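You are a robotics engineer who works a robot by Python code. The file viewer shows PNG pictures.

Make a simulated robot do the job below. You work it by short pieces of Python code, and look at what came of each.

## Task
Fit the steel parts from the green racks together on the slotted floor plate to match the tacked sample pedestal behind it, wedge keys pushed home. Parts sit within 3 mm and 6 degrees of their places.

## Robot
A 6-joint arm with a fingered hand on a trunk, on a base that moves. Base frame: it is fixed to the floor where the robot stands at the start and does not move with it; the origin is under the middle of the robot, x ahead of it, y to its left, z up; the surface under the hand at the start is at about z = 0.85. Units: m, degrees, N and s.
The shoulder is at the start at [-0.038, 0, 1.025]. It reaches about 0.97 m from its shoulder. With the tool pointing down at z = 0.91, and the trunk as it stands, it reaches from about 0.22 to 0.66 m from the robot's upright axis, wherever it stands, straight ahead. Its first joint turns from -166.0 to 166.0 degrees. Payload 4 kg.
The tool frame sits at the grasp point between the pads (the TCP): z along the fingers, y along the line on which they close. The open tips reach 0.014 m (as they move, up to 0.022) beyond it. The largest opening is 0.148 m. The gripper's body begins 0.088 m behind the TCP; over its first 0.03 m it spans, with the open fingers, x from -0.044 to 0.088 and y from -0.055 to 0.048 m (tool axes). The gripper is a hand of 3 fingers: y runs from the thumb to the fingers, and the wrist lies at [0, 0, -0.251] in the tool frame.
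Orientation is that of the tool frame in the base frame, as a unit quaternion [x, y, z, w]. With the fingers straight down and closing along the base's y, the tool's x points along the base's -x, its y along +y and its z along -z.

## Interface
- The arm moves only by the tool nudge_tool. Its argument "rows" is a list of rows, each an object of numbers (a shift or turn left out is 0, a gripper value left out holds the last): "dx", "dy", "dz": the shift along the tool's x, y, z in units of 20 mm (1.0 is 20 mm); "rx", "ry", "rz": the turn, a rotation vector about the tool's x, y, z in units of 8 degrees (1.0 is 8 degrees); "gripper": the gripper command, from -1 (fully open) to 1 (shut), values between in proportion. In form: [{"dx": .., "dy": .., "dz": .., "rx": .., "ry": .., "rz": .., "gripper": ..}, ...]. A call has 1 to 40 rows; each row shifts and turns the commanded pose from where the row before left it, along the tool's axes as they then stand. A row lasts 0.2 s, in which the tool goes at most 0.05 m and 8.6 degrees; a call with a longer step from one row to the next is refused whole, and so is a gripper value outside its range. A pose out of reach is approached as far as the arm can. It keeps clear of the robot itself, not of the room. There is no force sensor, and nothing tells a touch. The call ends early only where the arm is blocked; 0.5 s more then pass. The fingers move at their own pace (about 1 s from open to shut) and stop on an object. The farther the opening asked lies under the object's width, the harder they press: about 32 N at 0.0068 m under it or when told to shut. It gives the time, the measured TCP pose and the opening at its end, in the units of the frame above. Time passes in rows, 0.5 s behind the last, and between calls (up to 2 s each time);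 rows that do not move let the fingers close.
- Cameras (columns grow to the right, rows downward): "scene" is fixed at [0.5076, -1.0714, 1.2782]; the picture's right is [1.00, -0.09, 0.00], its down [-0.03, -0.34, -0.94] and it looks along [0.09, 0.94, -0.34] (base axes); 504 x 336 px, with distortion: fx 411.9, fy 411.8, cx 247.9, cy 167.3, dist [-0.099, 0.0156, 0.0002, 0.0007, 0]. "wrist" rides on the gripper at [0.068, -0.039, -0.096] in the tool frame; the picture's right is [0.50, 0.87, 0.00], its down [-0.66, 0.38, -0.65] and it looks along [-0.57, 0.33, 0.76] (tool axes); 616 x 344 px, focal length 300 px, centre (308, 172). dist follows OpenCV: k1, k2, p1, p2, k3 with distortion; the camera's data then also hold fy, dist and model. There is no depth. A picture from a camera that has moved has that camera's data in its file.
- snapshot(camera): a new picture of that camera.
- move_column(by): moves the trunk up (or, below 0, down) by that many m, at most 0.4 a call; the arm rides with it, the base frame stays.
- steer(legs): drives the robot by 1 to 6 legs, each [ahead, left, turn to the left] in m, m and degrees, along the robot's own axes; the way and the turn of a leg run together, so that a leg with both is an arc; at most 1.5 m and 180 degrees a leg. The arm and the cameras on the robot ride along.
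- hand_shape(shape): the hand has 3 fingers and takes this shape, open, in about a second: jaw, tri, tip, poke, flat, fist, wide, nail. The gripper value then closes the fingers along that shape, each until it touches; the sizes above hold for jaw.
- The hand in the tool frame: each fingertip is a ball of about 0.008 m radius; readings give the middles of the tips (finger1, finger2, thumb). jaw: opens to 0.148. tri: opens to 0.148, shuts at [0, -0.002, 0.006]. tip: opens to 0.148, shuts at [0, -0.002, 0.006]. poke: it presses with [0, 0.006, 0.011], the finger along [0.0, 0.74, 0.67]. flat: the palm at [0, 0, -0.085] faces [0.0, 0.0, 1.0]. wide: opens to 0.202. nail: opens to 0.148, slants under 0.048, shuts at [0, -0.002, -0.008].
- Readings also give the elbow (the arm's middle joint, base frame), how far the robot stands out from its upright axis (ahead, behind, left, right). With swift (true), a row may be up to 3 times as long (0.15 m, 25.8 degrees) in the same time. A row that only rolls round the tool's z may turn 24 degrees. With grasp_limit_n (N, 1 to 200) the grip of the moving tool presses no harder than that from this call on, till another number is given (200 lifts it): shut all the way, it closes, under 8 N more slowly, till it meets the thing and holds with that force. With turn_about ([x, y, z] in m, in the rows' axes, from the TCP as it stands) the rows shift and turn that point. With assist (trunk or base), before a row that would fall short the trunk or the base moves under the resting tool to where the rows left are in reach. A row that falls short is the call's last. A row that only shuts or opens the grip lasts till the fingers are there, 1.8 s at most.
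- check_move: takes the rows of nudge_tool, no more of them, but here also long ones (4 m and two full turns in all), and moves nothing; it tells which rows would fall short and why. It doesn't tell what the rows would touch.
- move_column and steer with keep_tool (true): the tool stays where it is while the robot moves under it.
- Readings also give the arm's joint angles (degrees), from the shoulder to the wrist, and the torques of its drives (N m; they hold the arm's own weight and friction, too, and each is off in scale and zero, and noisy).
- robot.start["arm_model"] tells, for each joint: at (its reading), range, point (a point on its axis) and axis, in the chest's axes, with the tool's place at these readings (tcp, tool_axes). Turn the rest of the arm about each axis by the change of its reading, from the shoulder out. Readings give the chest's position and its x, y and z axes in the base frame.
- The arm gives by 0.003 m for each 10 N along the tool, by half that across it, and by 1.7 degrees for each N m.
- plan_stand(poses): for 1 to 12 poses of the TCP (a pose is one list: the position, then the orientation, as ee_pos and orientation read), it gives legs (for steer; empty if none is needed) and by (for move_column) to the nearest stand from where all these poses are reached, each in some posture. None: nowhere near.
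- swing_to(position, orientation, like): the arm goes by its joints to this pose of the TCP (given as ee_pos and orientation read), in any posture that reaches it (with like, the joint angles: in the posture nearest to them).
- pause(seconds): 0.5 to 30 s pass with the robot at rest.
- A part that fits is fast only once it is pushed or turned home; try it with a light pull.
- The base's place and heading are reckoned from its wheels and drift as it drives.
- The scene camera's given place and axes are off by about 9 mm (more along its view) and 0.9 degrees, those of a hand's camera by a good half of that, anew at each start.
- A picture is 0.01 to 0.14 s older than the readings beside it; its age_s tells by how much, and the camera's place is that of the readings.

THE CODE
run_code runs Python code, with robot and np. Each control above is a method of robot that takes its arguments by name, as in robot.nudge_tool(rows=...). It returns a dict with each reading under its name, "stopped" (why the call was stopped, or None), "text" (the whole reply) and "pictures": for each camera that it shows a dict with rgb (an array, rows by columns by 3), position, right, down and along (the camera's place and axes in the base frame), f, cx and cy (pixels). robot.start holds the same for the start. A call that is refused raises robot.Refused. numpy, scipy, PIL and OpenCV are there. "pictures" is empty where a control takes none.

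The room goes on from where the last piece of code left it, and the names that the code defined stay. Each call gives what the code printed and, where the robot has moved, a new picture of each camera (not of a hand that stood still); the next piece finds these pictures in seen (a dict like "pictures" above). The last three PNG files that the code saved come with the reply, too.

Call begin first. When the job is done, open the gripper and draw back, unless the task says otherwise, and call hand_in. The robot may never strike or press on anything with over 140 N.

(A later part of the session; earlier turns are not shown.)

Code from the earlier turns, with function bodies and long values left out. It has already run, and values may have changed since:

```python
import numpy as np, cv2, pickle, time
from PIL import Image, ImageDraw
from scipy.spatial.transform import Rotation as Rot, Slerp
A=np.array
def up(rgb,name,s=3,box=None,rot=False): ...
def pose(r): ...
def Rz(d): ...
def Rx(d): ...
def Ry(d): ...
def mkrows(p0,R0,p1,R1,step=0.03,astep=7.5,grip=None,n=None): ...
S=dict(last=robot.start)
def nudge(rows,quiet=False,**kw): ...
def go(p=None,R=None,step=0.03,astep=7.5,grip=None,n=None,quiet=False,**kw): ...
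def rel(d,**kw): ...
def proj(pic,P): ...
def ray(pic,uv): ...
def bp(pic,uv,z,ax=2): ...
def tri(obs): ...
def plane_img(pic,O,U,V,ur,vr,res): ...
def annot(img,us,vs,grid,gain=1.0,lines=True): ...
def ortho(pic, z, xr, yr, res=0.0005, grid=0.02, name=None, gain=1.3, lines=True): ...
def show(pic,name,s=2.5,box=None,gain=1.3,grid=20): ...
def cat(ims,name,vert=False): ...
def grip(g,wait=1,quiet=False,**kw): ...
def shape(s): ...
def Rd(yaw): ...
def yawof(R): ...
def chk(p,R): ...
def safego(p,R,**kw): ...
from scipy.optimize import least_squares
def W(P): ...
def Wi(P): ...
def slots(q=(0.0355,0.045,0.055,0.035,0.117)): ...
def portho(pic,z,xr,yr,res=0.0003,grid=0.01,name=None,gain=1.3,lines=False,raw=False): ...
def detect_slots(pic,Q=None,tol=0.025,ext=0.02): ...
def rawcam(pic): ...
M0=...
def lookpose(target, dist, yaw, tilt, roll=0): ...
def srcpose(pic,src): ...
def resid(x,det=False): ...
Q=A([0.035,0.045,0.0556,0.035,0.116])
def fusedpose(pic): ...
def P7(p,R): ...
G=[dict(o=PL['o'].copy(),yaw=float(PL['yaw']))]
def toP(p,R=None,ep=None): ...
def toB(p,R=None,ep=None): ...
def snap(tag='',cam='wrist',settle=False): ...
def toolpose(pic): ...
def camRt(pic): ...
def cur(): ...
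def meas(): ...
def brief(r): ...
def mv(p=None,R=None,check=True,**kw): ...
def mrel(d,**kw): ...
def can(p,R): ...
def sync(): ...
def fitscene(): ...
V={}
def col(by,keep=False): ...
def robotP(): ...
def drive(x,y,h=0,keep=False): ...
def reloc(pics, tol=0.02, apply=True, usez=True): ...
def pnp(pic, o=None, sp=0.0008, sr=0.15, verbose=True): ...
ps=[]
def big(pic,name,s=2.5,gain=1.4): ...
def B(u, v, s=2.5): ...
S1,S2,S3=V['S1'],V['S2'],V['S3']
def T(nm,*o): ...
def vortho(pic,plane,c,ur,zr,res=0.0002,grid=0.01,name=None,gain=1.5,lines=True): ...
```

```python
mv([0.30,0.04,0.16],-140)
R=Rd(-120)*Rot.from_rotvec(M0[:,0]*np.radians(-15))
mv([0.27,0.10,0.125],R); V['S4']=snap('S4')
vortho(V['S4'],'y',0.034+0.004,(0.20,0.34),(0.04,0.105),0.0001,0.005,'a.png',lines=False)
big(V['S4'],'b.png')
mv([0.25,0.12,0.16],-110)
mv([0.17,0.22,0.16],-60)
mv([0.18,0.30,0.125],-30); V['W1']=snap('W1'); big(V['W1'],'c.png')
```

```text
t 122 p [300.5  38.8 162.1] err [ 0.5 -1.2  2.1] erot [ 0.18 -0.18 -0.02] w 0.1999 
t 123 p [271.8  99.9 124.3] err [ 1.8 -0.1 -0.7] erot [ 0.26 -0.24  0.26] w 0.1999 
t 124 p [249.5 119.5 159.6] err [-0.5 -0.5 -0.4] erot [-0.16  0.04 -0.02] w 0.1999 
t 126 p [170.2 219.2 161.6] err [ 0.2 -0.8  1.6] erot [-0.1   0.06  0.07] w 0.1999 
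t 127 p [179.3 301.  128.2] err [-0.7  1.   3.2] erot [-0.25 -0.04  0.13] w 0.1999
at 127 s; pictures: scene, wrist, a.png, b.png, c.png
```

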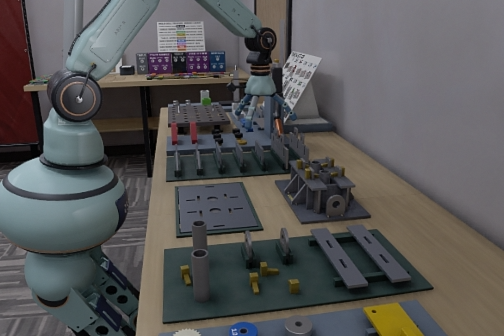

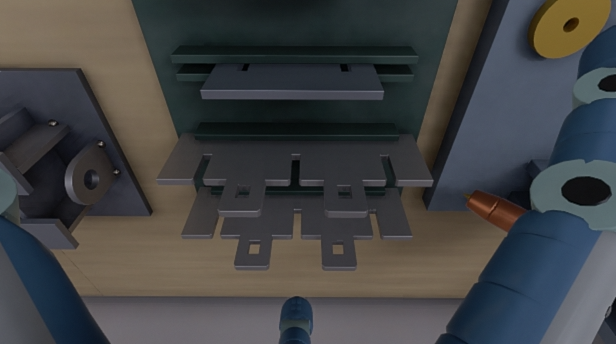

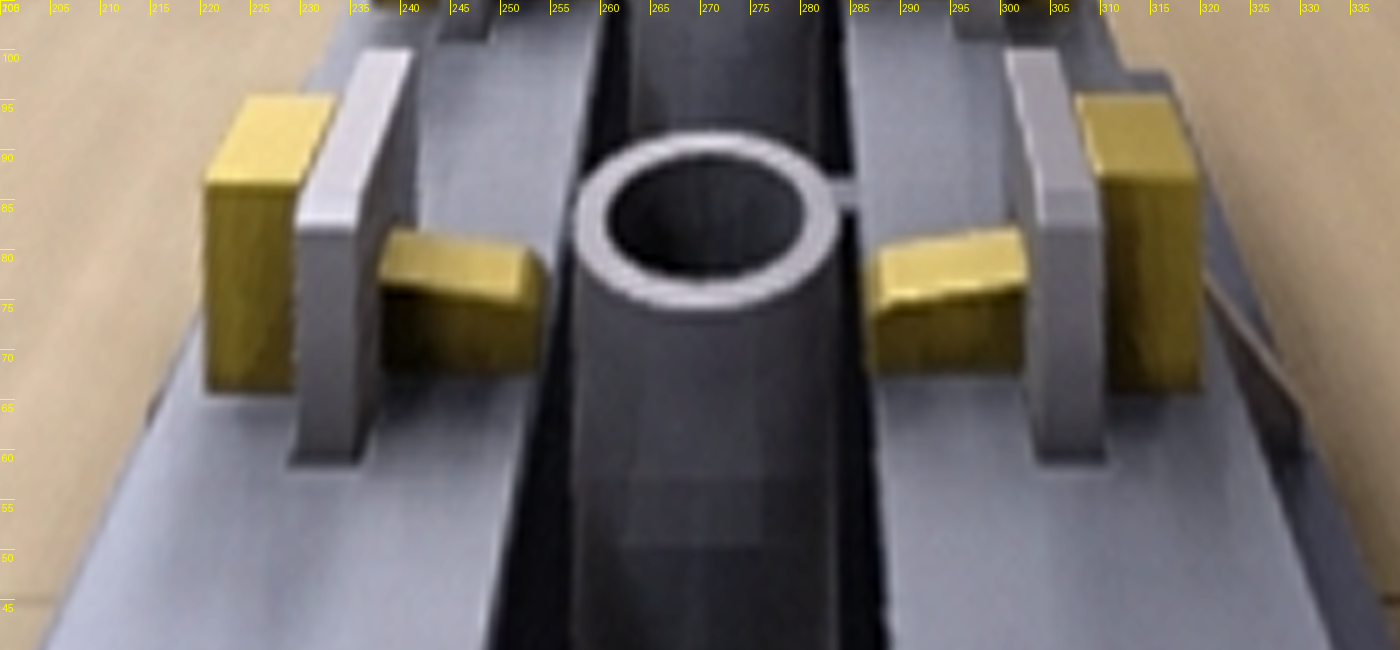

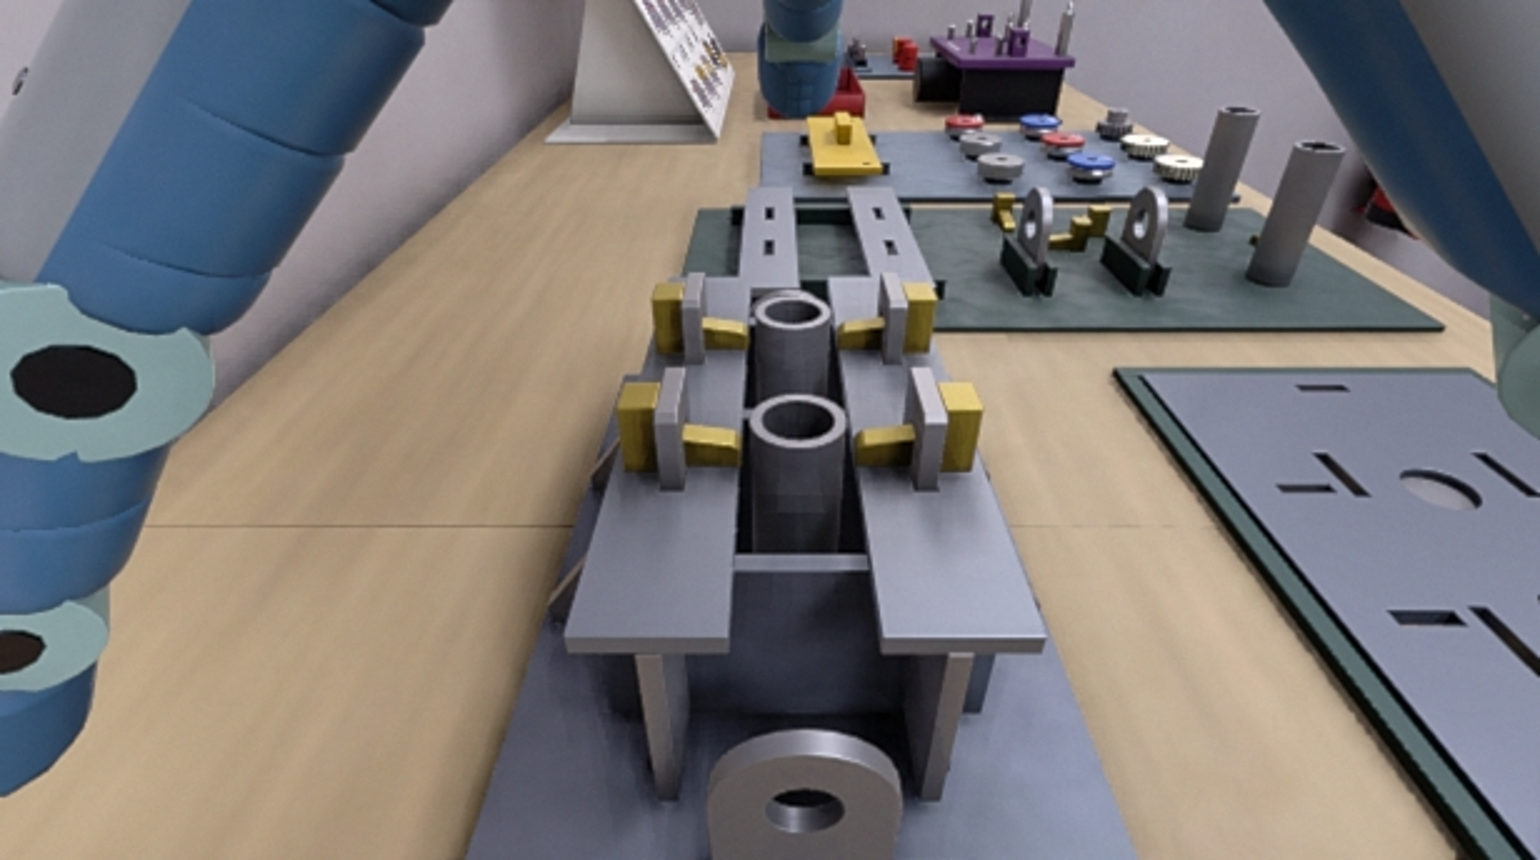

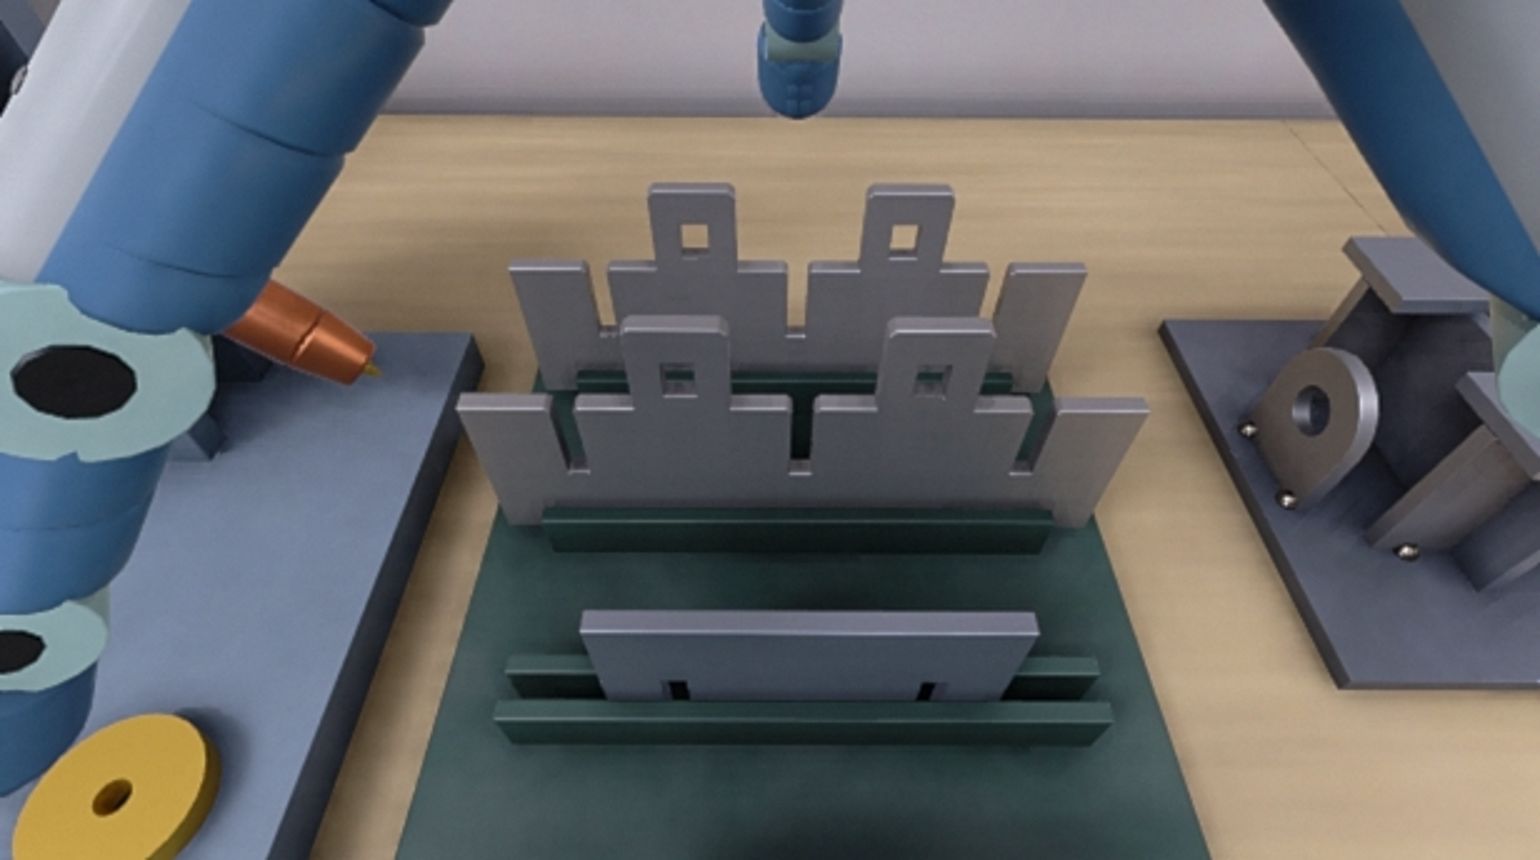

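```python
mv([0.20,0.22,0.16],10); V['W2']=snap('W2'); big(V['W2'],'a.png')
mv([0.25,0.20,0.16],50); V['W3']=snap('W3'); big(V['W3'],'b.png')
```

```text
t 129 p [200.7 219.6 158.2] err [ 0.7 -0.4 -1.8] erot [-0.12  0.11  0.02] w 0.1999 
t 131 p [251.2 199.2 161.2] err [ 1.2 -0.8  1.2] erot [-0.06 -0.15 -0.13] w 0.1999
at 131 s; pictures: scene, wrist, a.png, b.png
```

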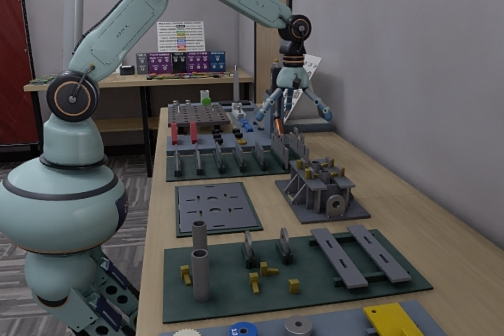

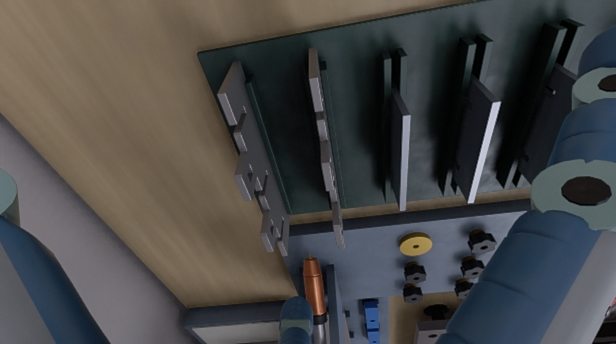

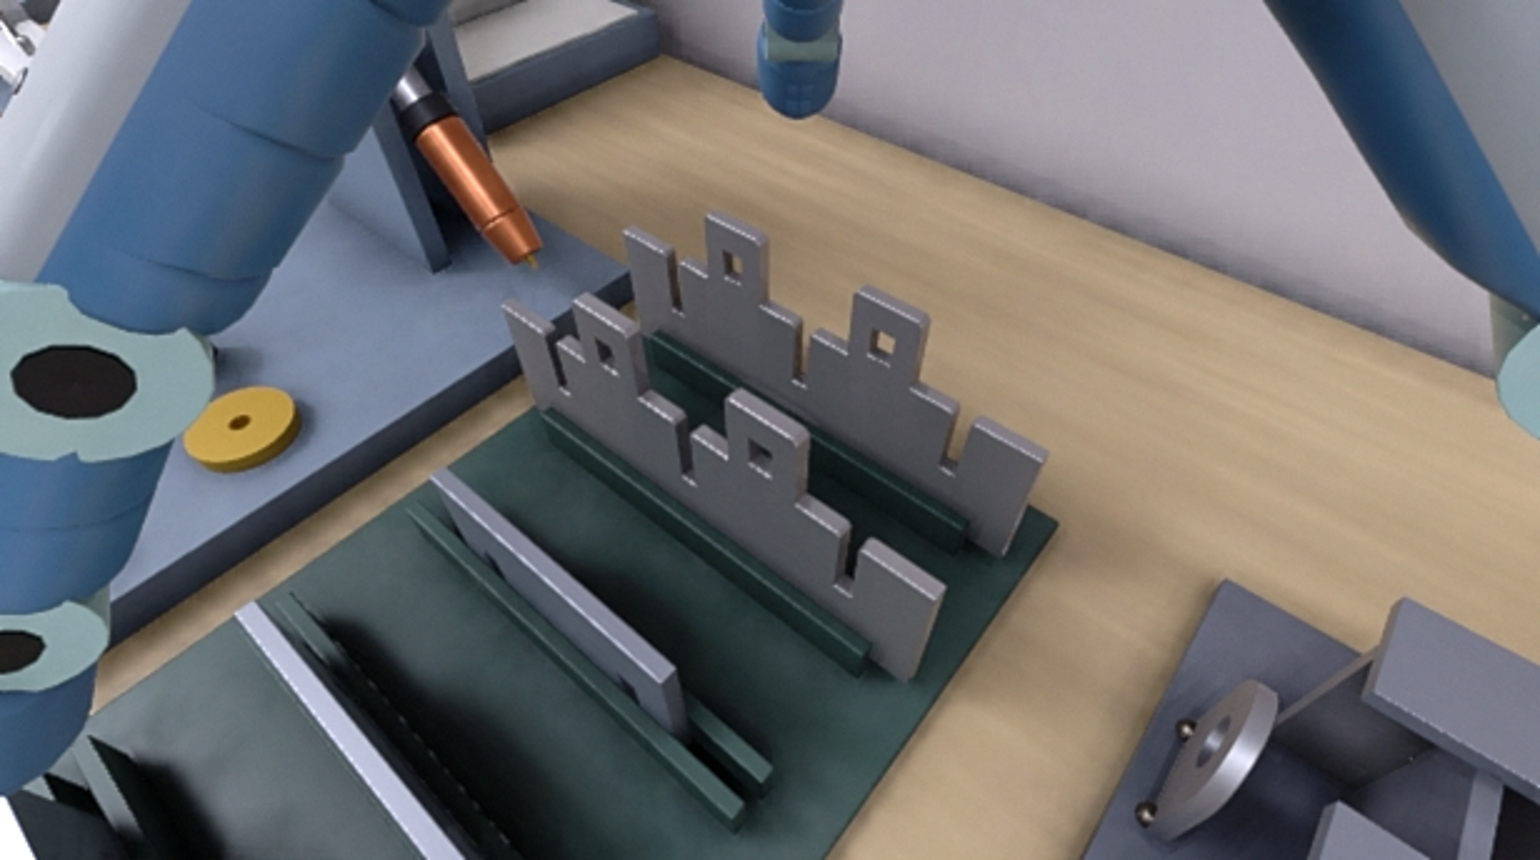

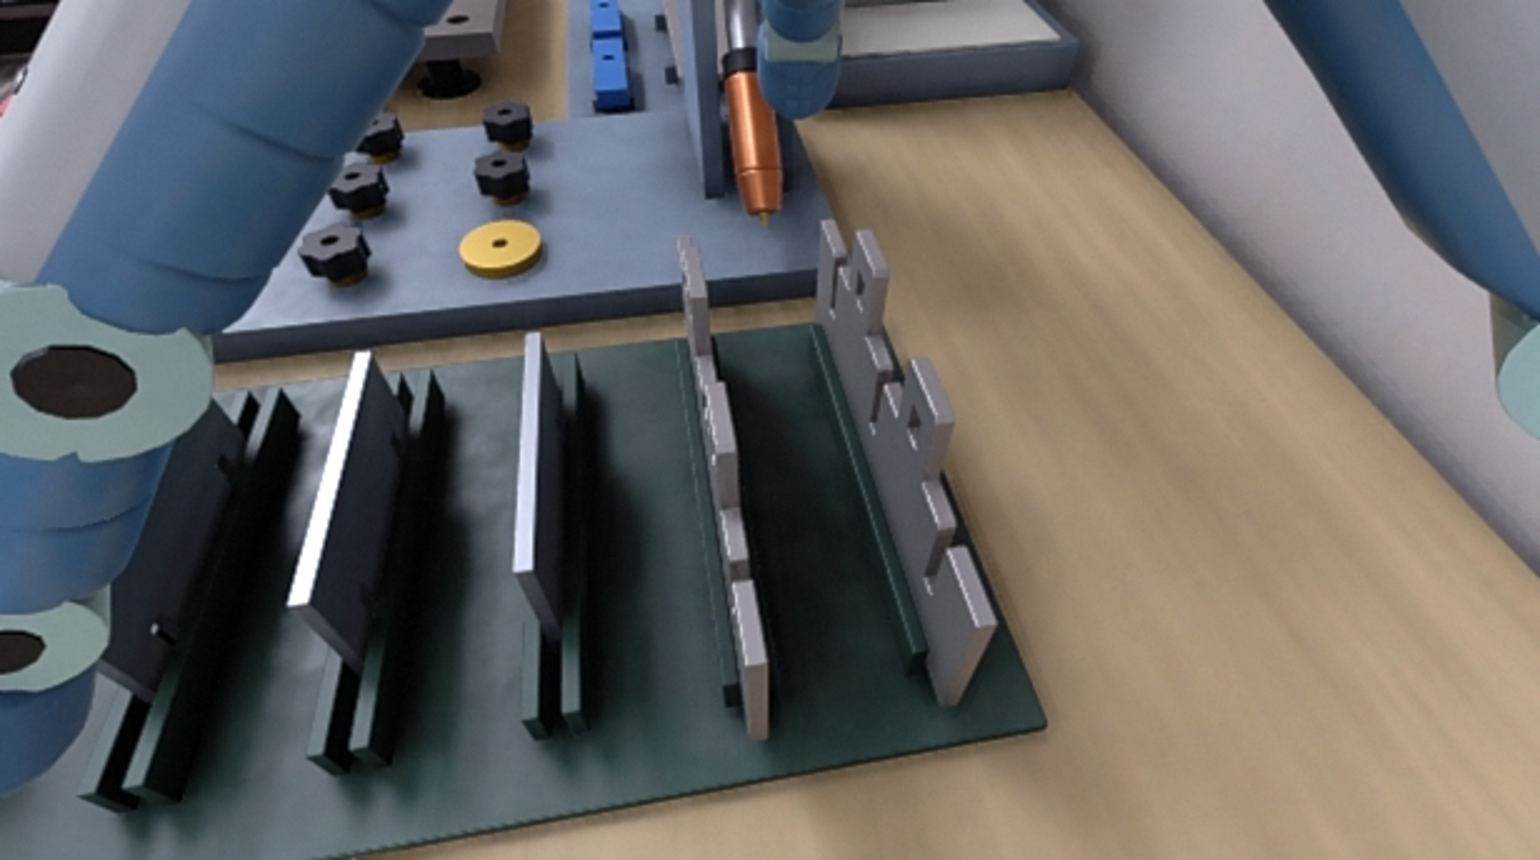

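```python
W1,W2,W3=V['W1'],V['W2'],V['W3']
T('web1 front top right',(W1,(1148,411)),(W2,(935,598)),(W3,(746,667)))
T('web1 front top left',(W1,(457,407)),(W2,(502,306)))
T('web1 front bot right',(W1,(1088,528)),(W2,(908,682)),(W3,(750,741)))
T('web2 front top right',(W1,(1086,272)),(W2,(1041,461)),(W3,(975,628)))
T('web2 front top left',(W1,(510,270)),(W2,(623,234)),(W3,(820,223)))
T('rib3 front top right',(W1,(1039,632)),(W2,(662,684)),(W3,(514,572)))
T('rib3 front top left',(W1,(580,630)),(W2,(429,478)),(W3,(526,335)))
T('torch tip',(W1,(380,374)),(W2,(536,268)),(W3,(765,223)))
T('torch upper',(W2,(428,115)),(W3,(742,62)))
T('rack corner',(W2,(1058,523)),(W3,(1046,724)))
T('rail',(W1,(1112,716)),(W2,(737,822)),(W3,(523,724)))
vortho(W1,'x',0.267,(0.20,0.40),(-0.01,0.10),0.00014,0.01,'a.png',lines=False)
```

```text
web1 front top right [237.3 199.2  65.4] [[0.0, -0.4], [-1.0, -0.8], [-0.2, 1.5]]
web1 front top left [236.9 397.3  66.9] [[-0.3, -0.6], [-0.0, 0.5]]
web1 front bot right [236.7 198.5   7.4] [[0.8, 0.7], [-0.6, -1.1], [0.4, 0.4]]
web2 front top right [301.8 199.1  65.5] [[-0.1, -0.5], [-0.7, -0.6], [-0.2, 1.4]]
web2 front top left [301.6 397.3  65.4] [[-0.1, -1.0], [-0.7, 0.2], [0.2, 0.7]]
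rib3 front top right [172.4 243.8  57.9] [[0.1, -0.7], [-1.0, 0.2], [0.3, 0.5]]
rib3 front top left [172.4 353.3  57.7] [[-0.1, -1.6], [-1.2, 0.2], [0.1, 0.8]]
torch tip [285.5 449.8  31.7] [[0.1, -0.4], [-0.4, 0.5], [0.3, -0.1]]
torch upper [283.5 503.4  91.9] [[0.0, 0.1], [0.0, -0.1]]
rack corner [339.6 190.1  -4.7] [[-0.1, -0.2], [-0.1, 0.3]]
rail [166.7 213.3  17.1] [[-0.8, -1.7], [-1.0, 0.9], [-0.2, 0.7]]
at 131 s; pictures: a.png
```

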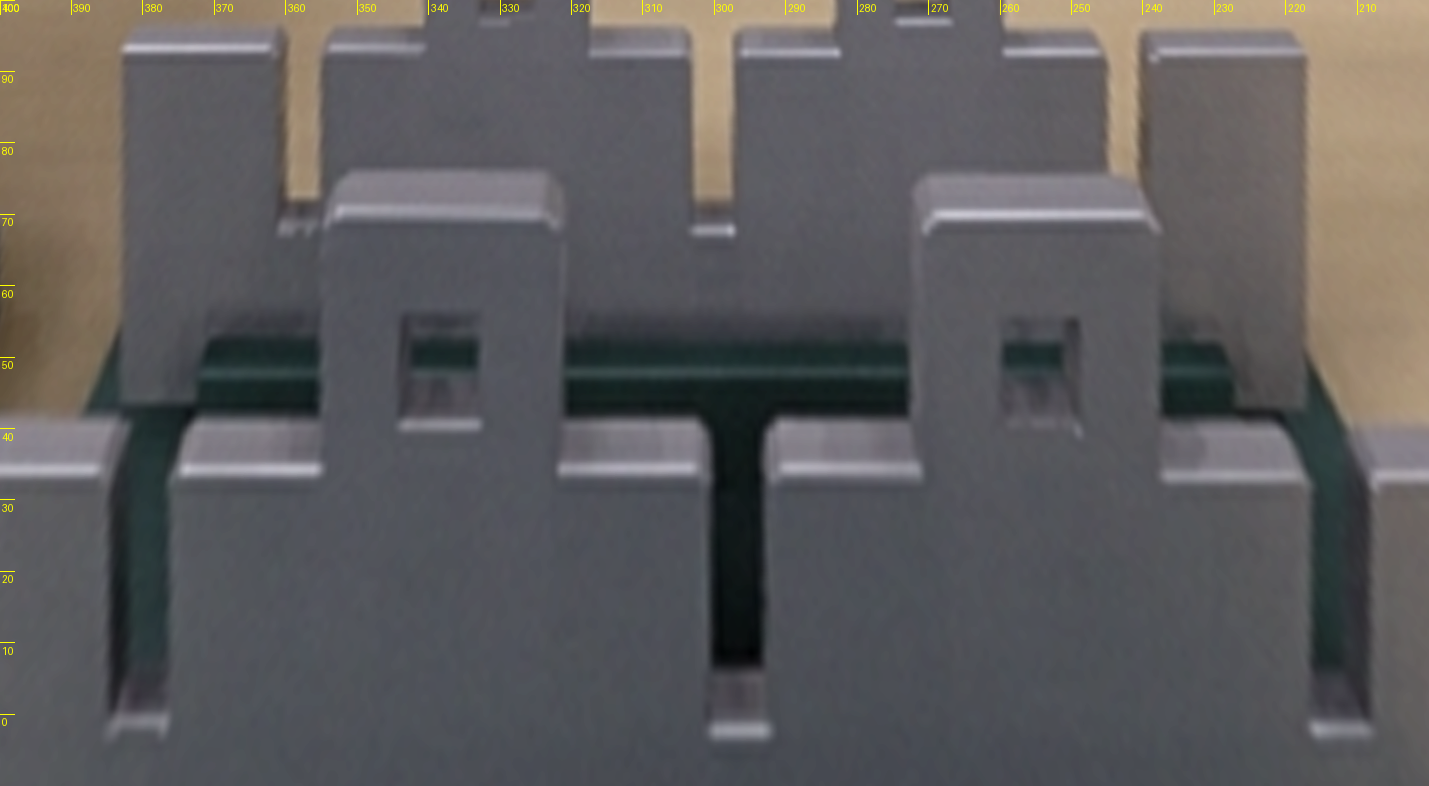

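```python
vortho(W1,'x',0.237,(0.19,0.41),(-0.01,0.105),0.00015,0.005,'a.png',lines=False,gain=1.8)
vortho(W1,'x',0.172,(0.19,0.41),(-0.01,0.07),0.00015,0.005,'b.png',lines=False,gain=1.8)
```

```text
at 131 s; pictures: a.png, b.png
```

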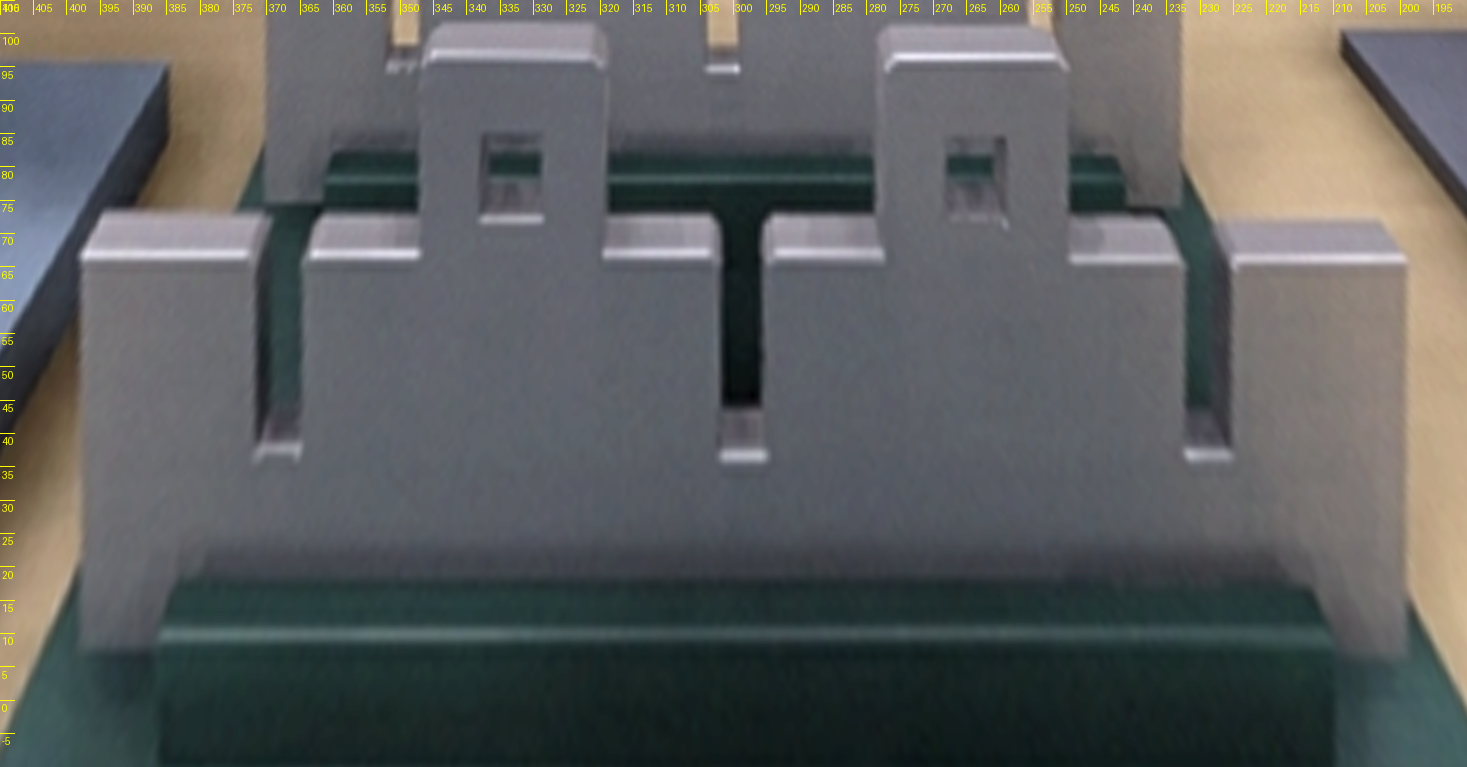

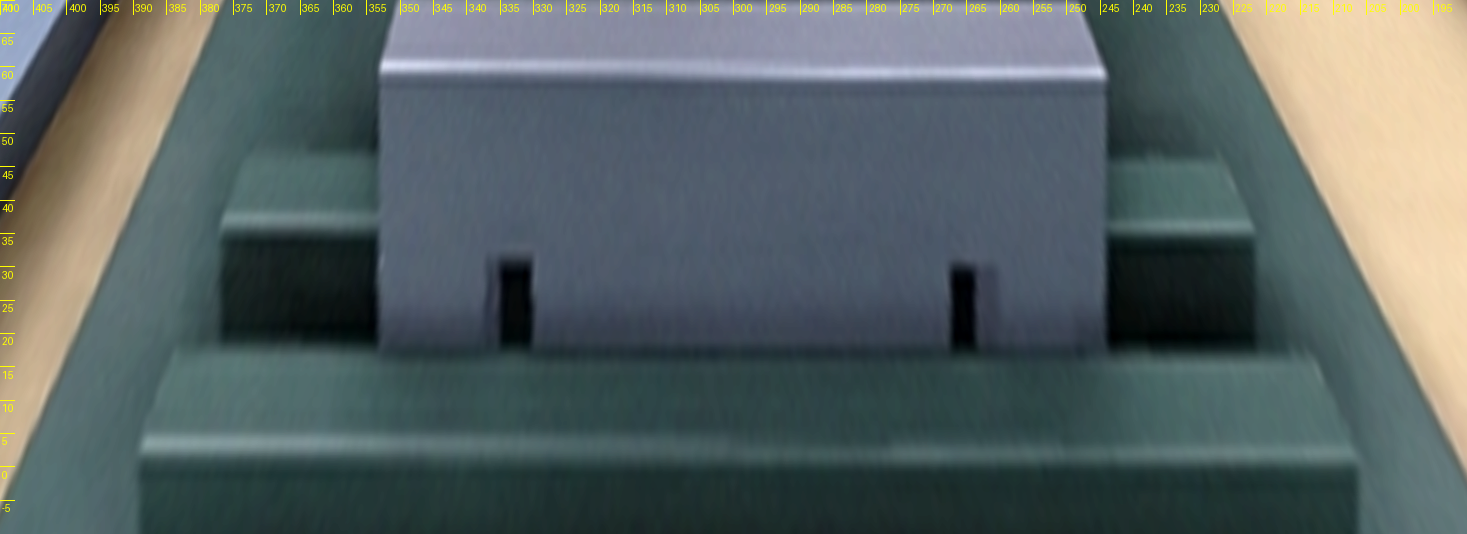

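```python
mv([0.15,0.15,0.16],-30); shape('jaw'); grip(0.5)
mv([0.035,0.0,0.12],-90); mv([0.035,0.0,0.06],-90)
def truepose(pic):
    pnp(pic,sp=0.003,sr=0.5,verbose=False); return pic['fix']
for d in [(0,0,0)]+[(0.3,0,0)]*4+[(-0.3,0,0)]*4+[(0,0.3,0)]*3+[(0,-0.3,0)]*3+[(0,0,-2)]*3+[(0,0,2)]*3:
    mrel(A(d)*1e-3,quiet=True,check=False); pic=snap(); tp,Rm=truepose(pic); cp,cR=cur()
    print(d,'true-cmd',np.round((tp-cp)*1e3,2),np.degrees((Rot.from_matrix(Rm)*cR.inv()).as_rotvec()).round(2),'read-cmd',np.round((meas()[0]-cp)*1e3,2),'cam-cmd',np.round((toP(srcpose(pic,'cam')[0])-cp)*1e3,2))
```

```text
t 133 p [150.7 149.7 159.7] err [ 0.7 -0.3 -0.3] erot [ 0.22 -0.07  0.13] w 0.1999 
jaw 0.1476 [[0.0716, 0.0417, 0.0058], [-0.0729, 0.042, 0.0064], [0.0002, -0.0817, 0.0073]]
g 0.5 w 0.0364 tips [[0.0213, 0.0134, 0.0058], [-0.0214, 0.013, 0.0066], [0.0002, -0.026, 0.0061]] None
t 139 p [ 35.1  -0.3 121.7] err [ 0.1 -0.3  1.7] erot [-0.01 -0.32 -0.05] w 0.0363 
t 140 p [35.6 -3.1 62.6] err [ 0.6 -3.1  2.6] erot [-0.25 -0.23  0.03] w 0.0363 
(0, 0, 0) true-cmd [-0.19 -2.56  1.81] [-0.17 -0.04  0.09] read-cmd [ 0.3  -3.45  2.46] cam-cmd [-1.05 -1.64  2.77]
(0.3, 0, 0) true-cmd [-0.7  -2.6   2.03] [-0.07 -0.1   0.15] read-cmd [-0.09 -3.34  2.56] cam-cmd [-1.44 -1.64  2.88]
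(0.3, 0, 0) true-cmd [ 0.75 -1.47  0.74] [ 0.06 -0.11  0.16] read-cmd [ 1.73 -2.03  1.76] cam-cmd [-0.09  0.66  0.56]
(0.3, 0, 0) true-cmd [ 0.76 -1.24  0.41] [-0.07 -0.02  0.08] read-cmd [ 1.43 -2.03  1.86] cam-cmd [-0.46  0.59  0.67]
(0.3, 0, 0) true-cmd [ 0.28 -1.21  0.57] [-0.05 -0.11  0.12] read-cmd [ 1.03 -2.02  1.86] cam-cmd [-0.75  0.59  0.67]
(-0.3, 0, 0) true-cmd [ 0.61 -1.18  0.52] [-0.1  -0.09  0.11] read-cmd [ 1.33 -2.02  1.86] cam-cmd [-0.45  0.59  0.67]
(-0.3, 0, 0) true-cmd [ 1.22 -0.38  0.45] [-0.24  0.05  0.03] read-cmd [ 1.9  -0.13  1.26] cam-cmd [-0.18  1.04 -0.1 ]
(-0.3, 0, 0) true-cmd [0.84 0.13 0.31] [-0.23  0.02  0.09] read-cmd [0.61 0.01 0.66] cam-cmd [-0.17  1.25  0.5 ]
(-0.3, 0, 0) true-cmd [0.79 0.07 0.35] [-0.2   0.02  0.06] read-cmd [ 1.   -0.1   0.66] cam-cmd [0.11 1.15 0.5 ]
(0, 0.3, 0) true-cmd [ 0.96 -0.12  0.33] [-0.31  0.06  0.06] read-cmd [ 1.   -0.4   0.66] cam-cmd [0.21 0.85 0.5 ]
(0, 0.3, 0) true-cmd [ 0.85 -0.43  0.34] [-0.31 -0.03  0.06] read-cmd [ 1.   -0.7   0.66] cam-cmd [0.21 0.54 0.5 ]
(0, 0.3, 0) true-cmd [ 0.37 -0.27  0.36] [-0.1   0.03  0.03] read-cmd [ 0.25 -0.43  0.46] cam-cmd [-2.56  0.6   0.42]
(0, -0.3, 0) true-cmd [0.08 0.52 1.  ] [-0.12  0.03  0.04] read-cmd [1.   0.41 1.26] cam-cmd [-1.39  0.66  2.94]
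(0, -0.3, 0) true-cmd [0.08 1.01 1.24] [-0.3   0.04  0.01] read-cmd [1.09 0.6  1.26] cam-cmd [-1.31  0.96  2.92]
(0, -0.3, 0) true-cmd [-0.15  1.19  1.01] [-0.05 -0.09  0.12] read-cmd [0.04 1.49 1.66] cam-cmd [-0.66  1.83  1.16]
(0, 0, -2) true-cmd [-0.11  1.22 -0.05] [-0.1   0.07  0.03] read-cmd [-1.24  1.71  1.36] cam-cmd [-0.93  0.84  0.28]
(0, 0, -2) true-cmd [-0.31  0.76  1.19] [-0.14  0.01  0.08] read-cmd [-1.08  0.19  0.76] cam-cmd [-1.98  0.25  2.38]
(0, 0, -2) true-cmd [-0.4   0.31  0.82] [-0.23  0.02  0.01] read-cmd [1.49 0.86 0.86] cam-cmd [-2.23  0.91  0.38]
(0, 0, 2) true-cmd [-0.6  -0.16 -0.4 ] [-0.21  0.05  0.05] read-cmd [-0.69 -1.05  1.96] cam-cmd [-2.65 -0.23 -0.69]
(0, 0, 2) true-cmd [-0.59  0.4  -0.06] [-0.12 -0.04  0.04] read-cmd [ 0.18 -0.32  2.06] cam-cmd [-1.8   2.19  0.67]
(0, 0, 2) true-cmd [-0.44  0.31 -0.03] [-0.08 -0.06  0.06] read-cmd [-0.16  0.41  0.46] cam-cmd [-1.7   2.17  1.54]
at 149 s; pictures: scene, wrist
```

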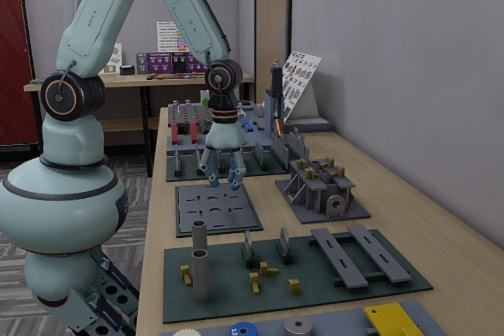

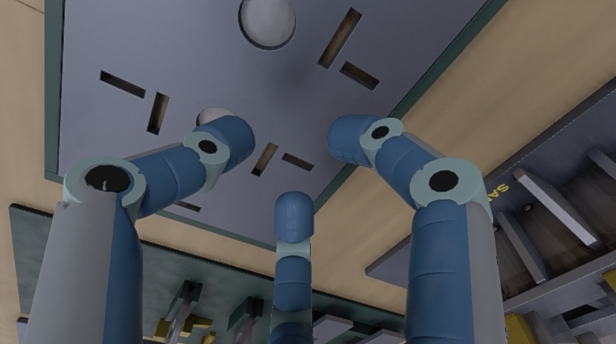

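```python
def rep(tag):
    pic=snap(); tp,Rm=truepose(pic); cp,cR=cur()
    print(tag,'true-cmd',np.round((tp-cp)*1e3,2),np.degrees((Rot.from_matrix(Rm)*cR.inv()).as_rotvec()).round(2),'read-cmd',np.round((meas()[0]-cp)*1e3,2),S['last']['joint torques'])
def path(pts,**kw):
    # pts: list of (p,R) in the plate frame, one row each
    rows=[]; p0,R0=S['cp'],S['cR']
    for p,R in pts:
        p1,R1=toB(p,R); rows+=mkrows(p0,R0,p1,R1,0.045,8); p0,R0=p1,R1
    r=nudge(rows,**kw); S['cp'],S['cR']=p0,R0
    if r['stopped']: print('STOPPED',r['stopped']); sync()
    return r
def wait(s=0.5): S['last']=robot.pause(seconds=s)
for k in range(2):
    mv([0.035,0.0,0.12],quiet=True); mv([0.035,0.0,0.06],quiet=True); rep('arrive')
    for i in range(4): wait(1); rep('wait')
    for i in range(2): nudge([dict(dx=0)]*5); rep('zeros')
for k in range(3):
    mv([0.035+0.01*k,0.0,0.12],quiet=True); mv([0.035,0.0,0.06],quiet=True); rep('arrive')
    cp,cR=cur(); N=12
    path([(cp+0.002*(1-i/N)*A([np.cos(i*np.pi/2),np.sin(i*np.pi/2),0.5*np.cos(i*np.pi/2+0.8)]),cR) for i in range(N+1)]); rep('dither')
```

```text
arrive true-cmd [ 2.26 -0.47 -1.1 ] [-0.31  0.1   0.06] read-cmd [ 1.5  -0.14  0.16] [-0.01, -14.17, -1.12, -3.59, 0.26, 0.0, 0.01]
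wait true-cmd [ 1.84 -0.38  0.  ] [-0.25 -0.04  0.09] read-cmd [ 1.5  -0.14  0.56] [0.0, -13.93, -1.68, -4.04, 0.14, 0.1, 0.05]
wait true-cmd [ 1.76 -0.4   0.06] [-0.21 -0.09  0.11] read-cmd [ 1.5  -0.14  0.56] [-0.08, -13.89, -1.52, -4.05, 0.13, 0.11, 0.06]
wait true-cmd [ 1.76 -0.47  0.11] [-0.14 -0.08  0.14] read-cmd [ 1.5  -0.14  0.56] [-0.14, -13.9, -1.68, -3.84, 0.2, 0.09, 0.08]
wait true-cmd [ 1.73 -0.5   0.18] [-0.08 -0.1   0.16] read-cmd [ 1.5  -0.14  0.56] [-0.06, -13.99, -1.45, -3.84, 0.19, 0.09, 0.07]
zeros true-cmd [ 1.71 -0.38  0.2 ] [-0.18 -0.13  0.16] read-cmd [ 1.5  -0.14  0.56] [-0.32, -13.98, -1.49, -3.86, 0.18, 0.1, 0.07]
zeros true-cmd [ 1.81 -0.37 -0.03] [-0.27 -0.07  0.11] read-cmd [ 1.5  -0.14  0.56] [-0.51, -14.01, -1.37, -4.11, 0.2, 0.08, 0.09]
arrive true-cmd [ 1.61 -0.56 -0.12] [-0.24  0.26  0.01] read-cmd [ 2.08 -0.4   2.16] [0.11, -13.86, -1.35, -3.76, 0.25, -0.02, 0.03]
wait true-cmd [ 1.22 -0.53  0.77] [-0.18  0.13  0.05] read-cmd [ 1.99 -0.29  2.56] [-0.31, -13.65, -1.1, -4.0, 0.18, 0.07, 0.08]
wait true-cmd [ 1.12 -0.56  0.93] [-0.09  0.1   0.07] read-cmd [ 2.09 -0.3   2.56] [0.03, -13.63, -1.3, -4.01, 0.14, 0.1, 0.01]
wait true-cmd [ 1.11 -0.59  1.  ] [-0.03  0.1   0.07] read-cmd [ 2.09 -0.3   2.56] [-0.48, -13.92, -1.51, -3.98, 0.19, 0.09, 0.08]
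wait true-cmd [ 1.17 -0.54  0.82] [-0.14  0.11  0.05] read-cmd [ 2.09 -0.3   2.56] [-0.25, -13.92, -1.35, -3.84, 0.14, 0.11, 0.06]
zeros true-cmd [ 1.11 -0.6   0.91] [-0.06  0.08  0.09] read-cmd [ 2.09 -0.3   2.56] [-0.26, -14.17, -1.54, -4.24, 0.15, 0.08, 0.07]
zeros true-cmd [ 1.15 -0.53  0.86] [-0.13  0.1   0.07] read-cmd [ 2.09 -0.3   2.56] [-0.02, -14.12, -1.42, -3.95, 0.19, 0.09, 0.08]
arrive true-cmd [1.44 1.31 0.91] [-0.02  0.31 -0.02] read-cmd [0.96 1.71 1.56] [0.16, -14.34, -1.4, -3.65, 0.25, 0.05, 0.07]
dither true-cmd [-0.3  -0.57  0.6 ] [-0.07  0.12  0.04] read-cmd [-0.57 -0.86  2.16] [-0.1, -13.9, -1.51, -3.74, 0.16, 0.12, 0.11]
arrive true-cmd [-0.55  0.78  0.81] [-0.04  0.18  0.02] read-cmd [-0.3   1.02  1.36] [-0.46, -14.21, -1.52, -3.69, 0.15, 0.03, 0.1]
dither true-cmd [0.21 0.02 1.19] [0.01 0.12 0.1 ] read-cmd [0.84 0.32 2.86] [0.12, -13.5, -1.48, -4.38, 0.24, 0.12, 0.05]
arrive true-cmd [ 0.11 -0.38 -1.8 ] [0.01 0.25 0.07] read-cmd [ 0.09 -0.22 -1.34] [-0.53, -13.29, -1.29, -4.16, 0.13, 0.02, 0.09]
dither true-cmd [-0.29  0.32 -0.16] [-0.14  0.21  0.01] read-cmd [-0.51 -0.16  1.66] [-0.23, -13.94, -1.25, -3.81, 0.13, 0.11, 0.09]
at 178 s; pictures: scene, wrist
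```

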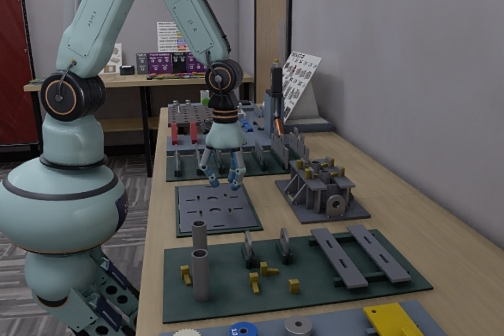

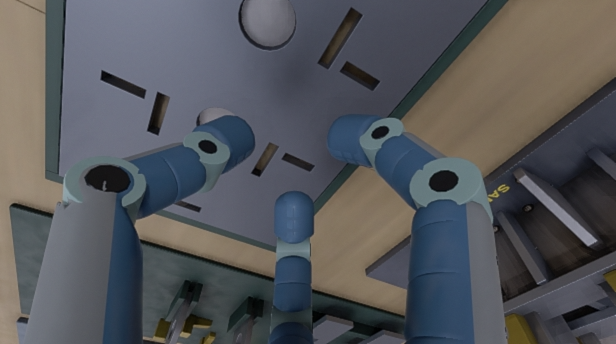

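```python
mv([0.03,0.0,0.16]); shape('wide')
mv([0.0,-0.2,0.16],-120); V['R1']=snap('R1')
mv([0.08,-0.26,0.14],-160); V['R2']=snap('R2')
mv([-0.04,-0.27,0.15],-70); V['R3']=snap('R3')
big(V['R1'],'a.png');big(V['R2'],'b.png');big(V['R3'],'c.png')
```

```text
t 180 p [ 31.2   0.3 160.1] err [1.2 0.3 0.1] erot [-0.17 -0.15 -0.05] w 0.0363 
wide 0.1766 [[0.0938, 0.0548, -0.0112], [-0.0932, 0.0539, -0.0096], [-0.0002, -0.1054, -0.0089]]
t 182 p [   0.  -200.7  161.8] err [ 0.  -0.7  1.8] erot [ 0.1   0.05 -0.07] w 0.1991 
t 184 p [  79.8 -260.   140.6] err [-0.2  0.   0.6] erot [-0.13  0.1  -0.2 ] w 0.1991 
t 187 p [ -41.8 -270.5  150.9] err [-1.8 -0.5  0.9] erot [ 0.09 -0.07  0.07] w 0.1991
at 187 s; pictures: scene, wrist, a.png, b.png, c.png
```

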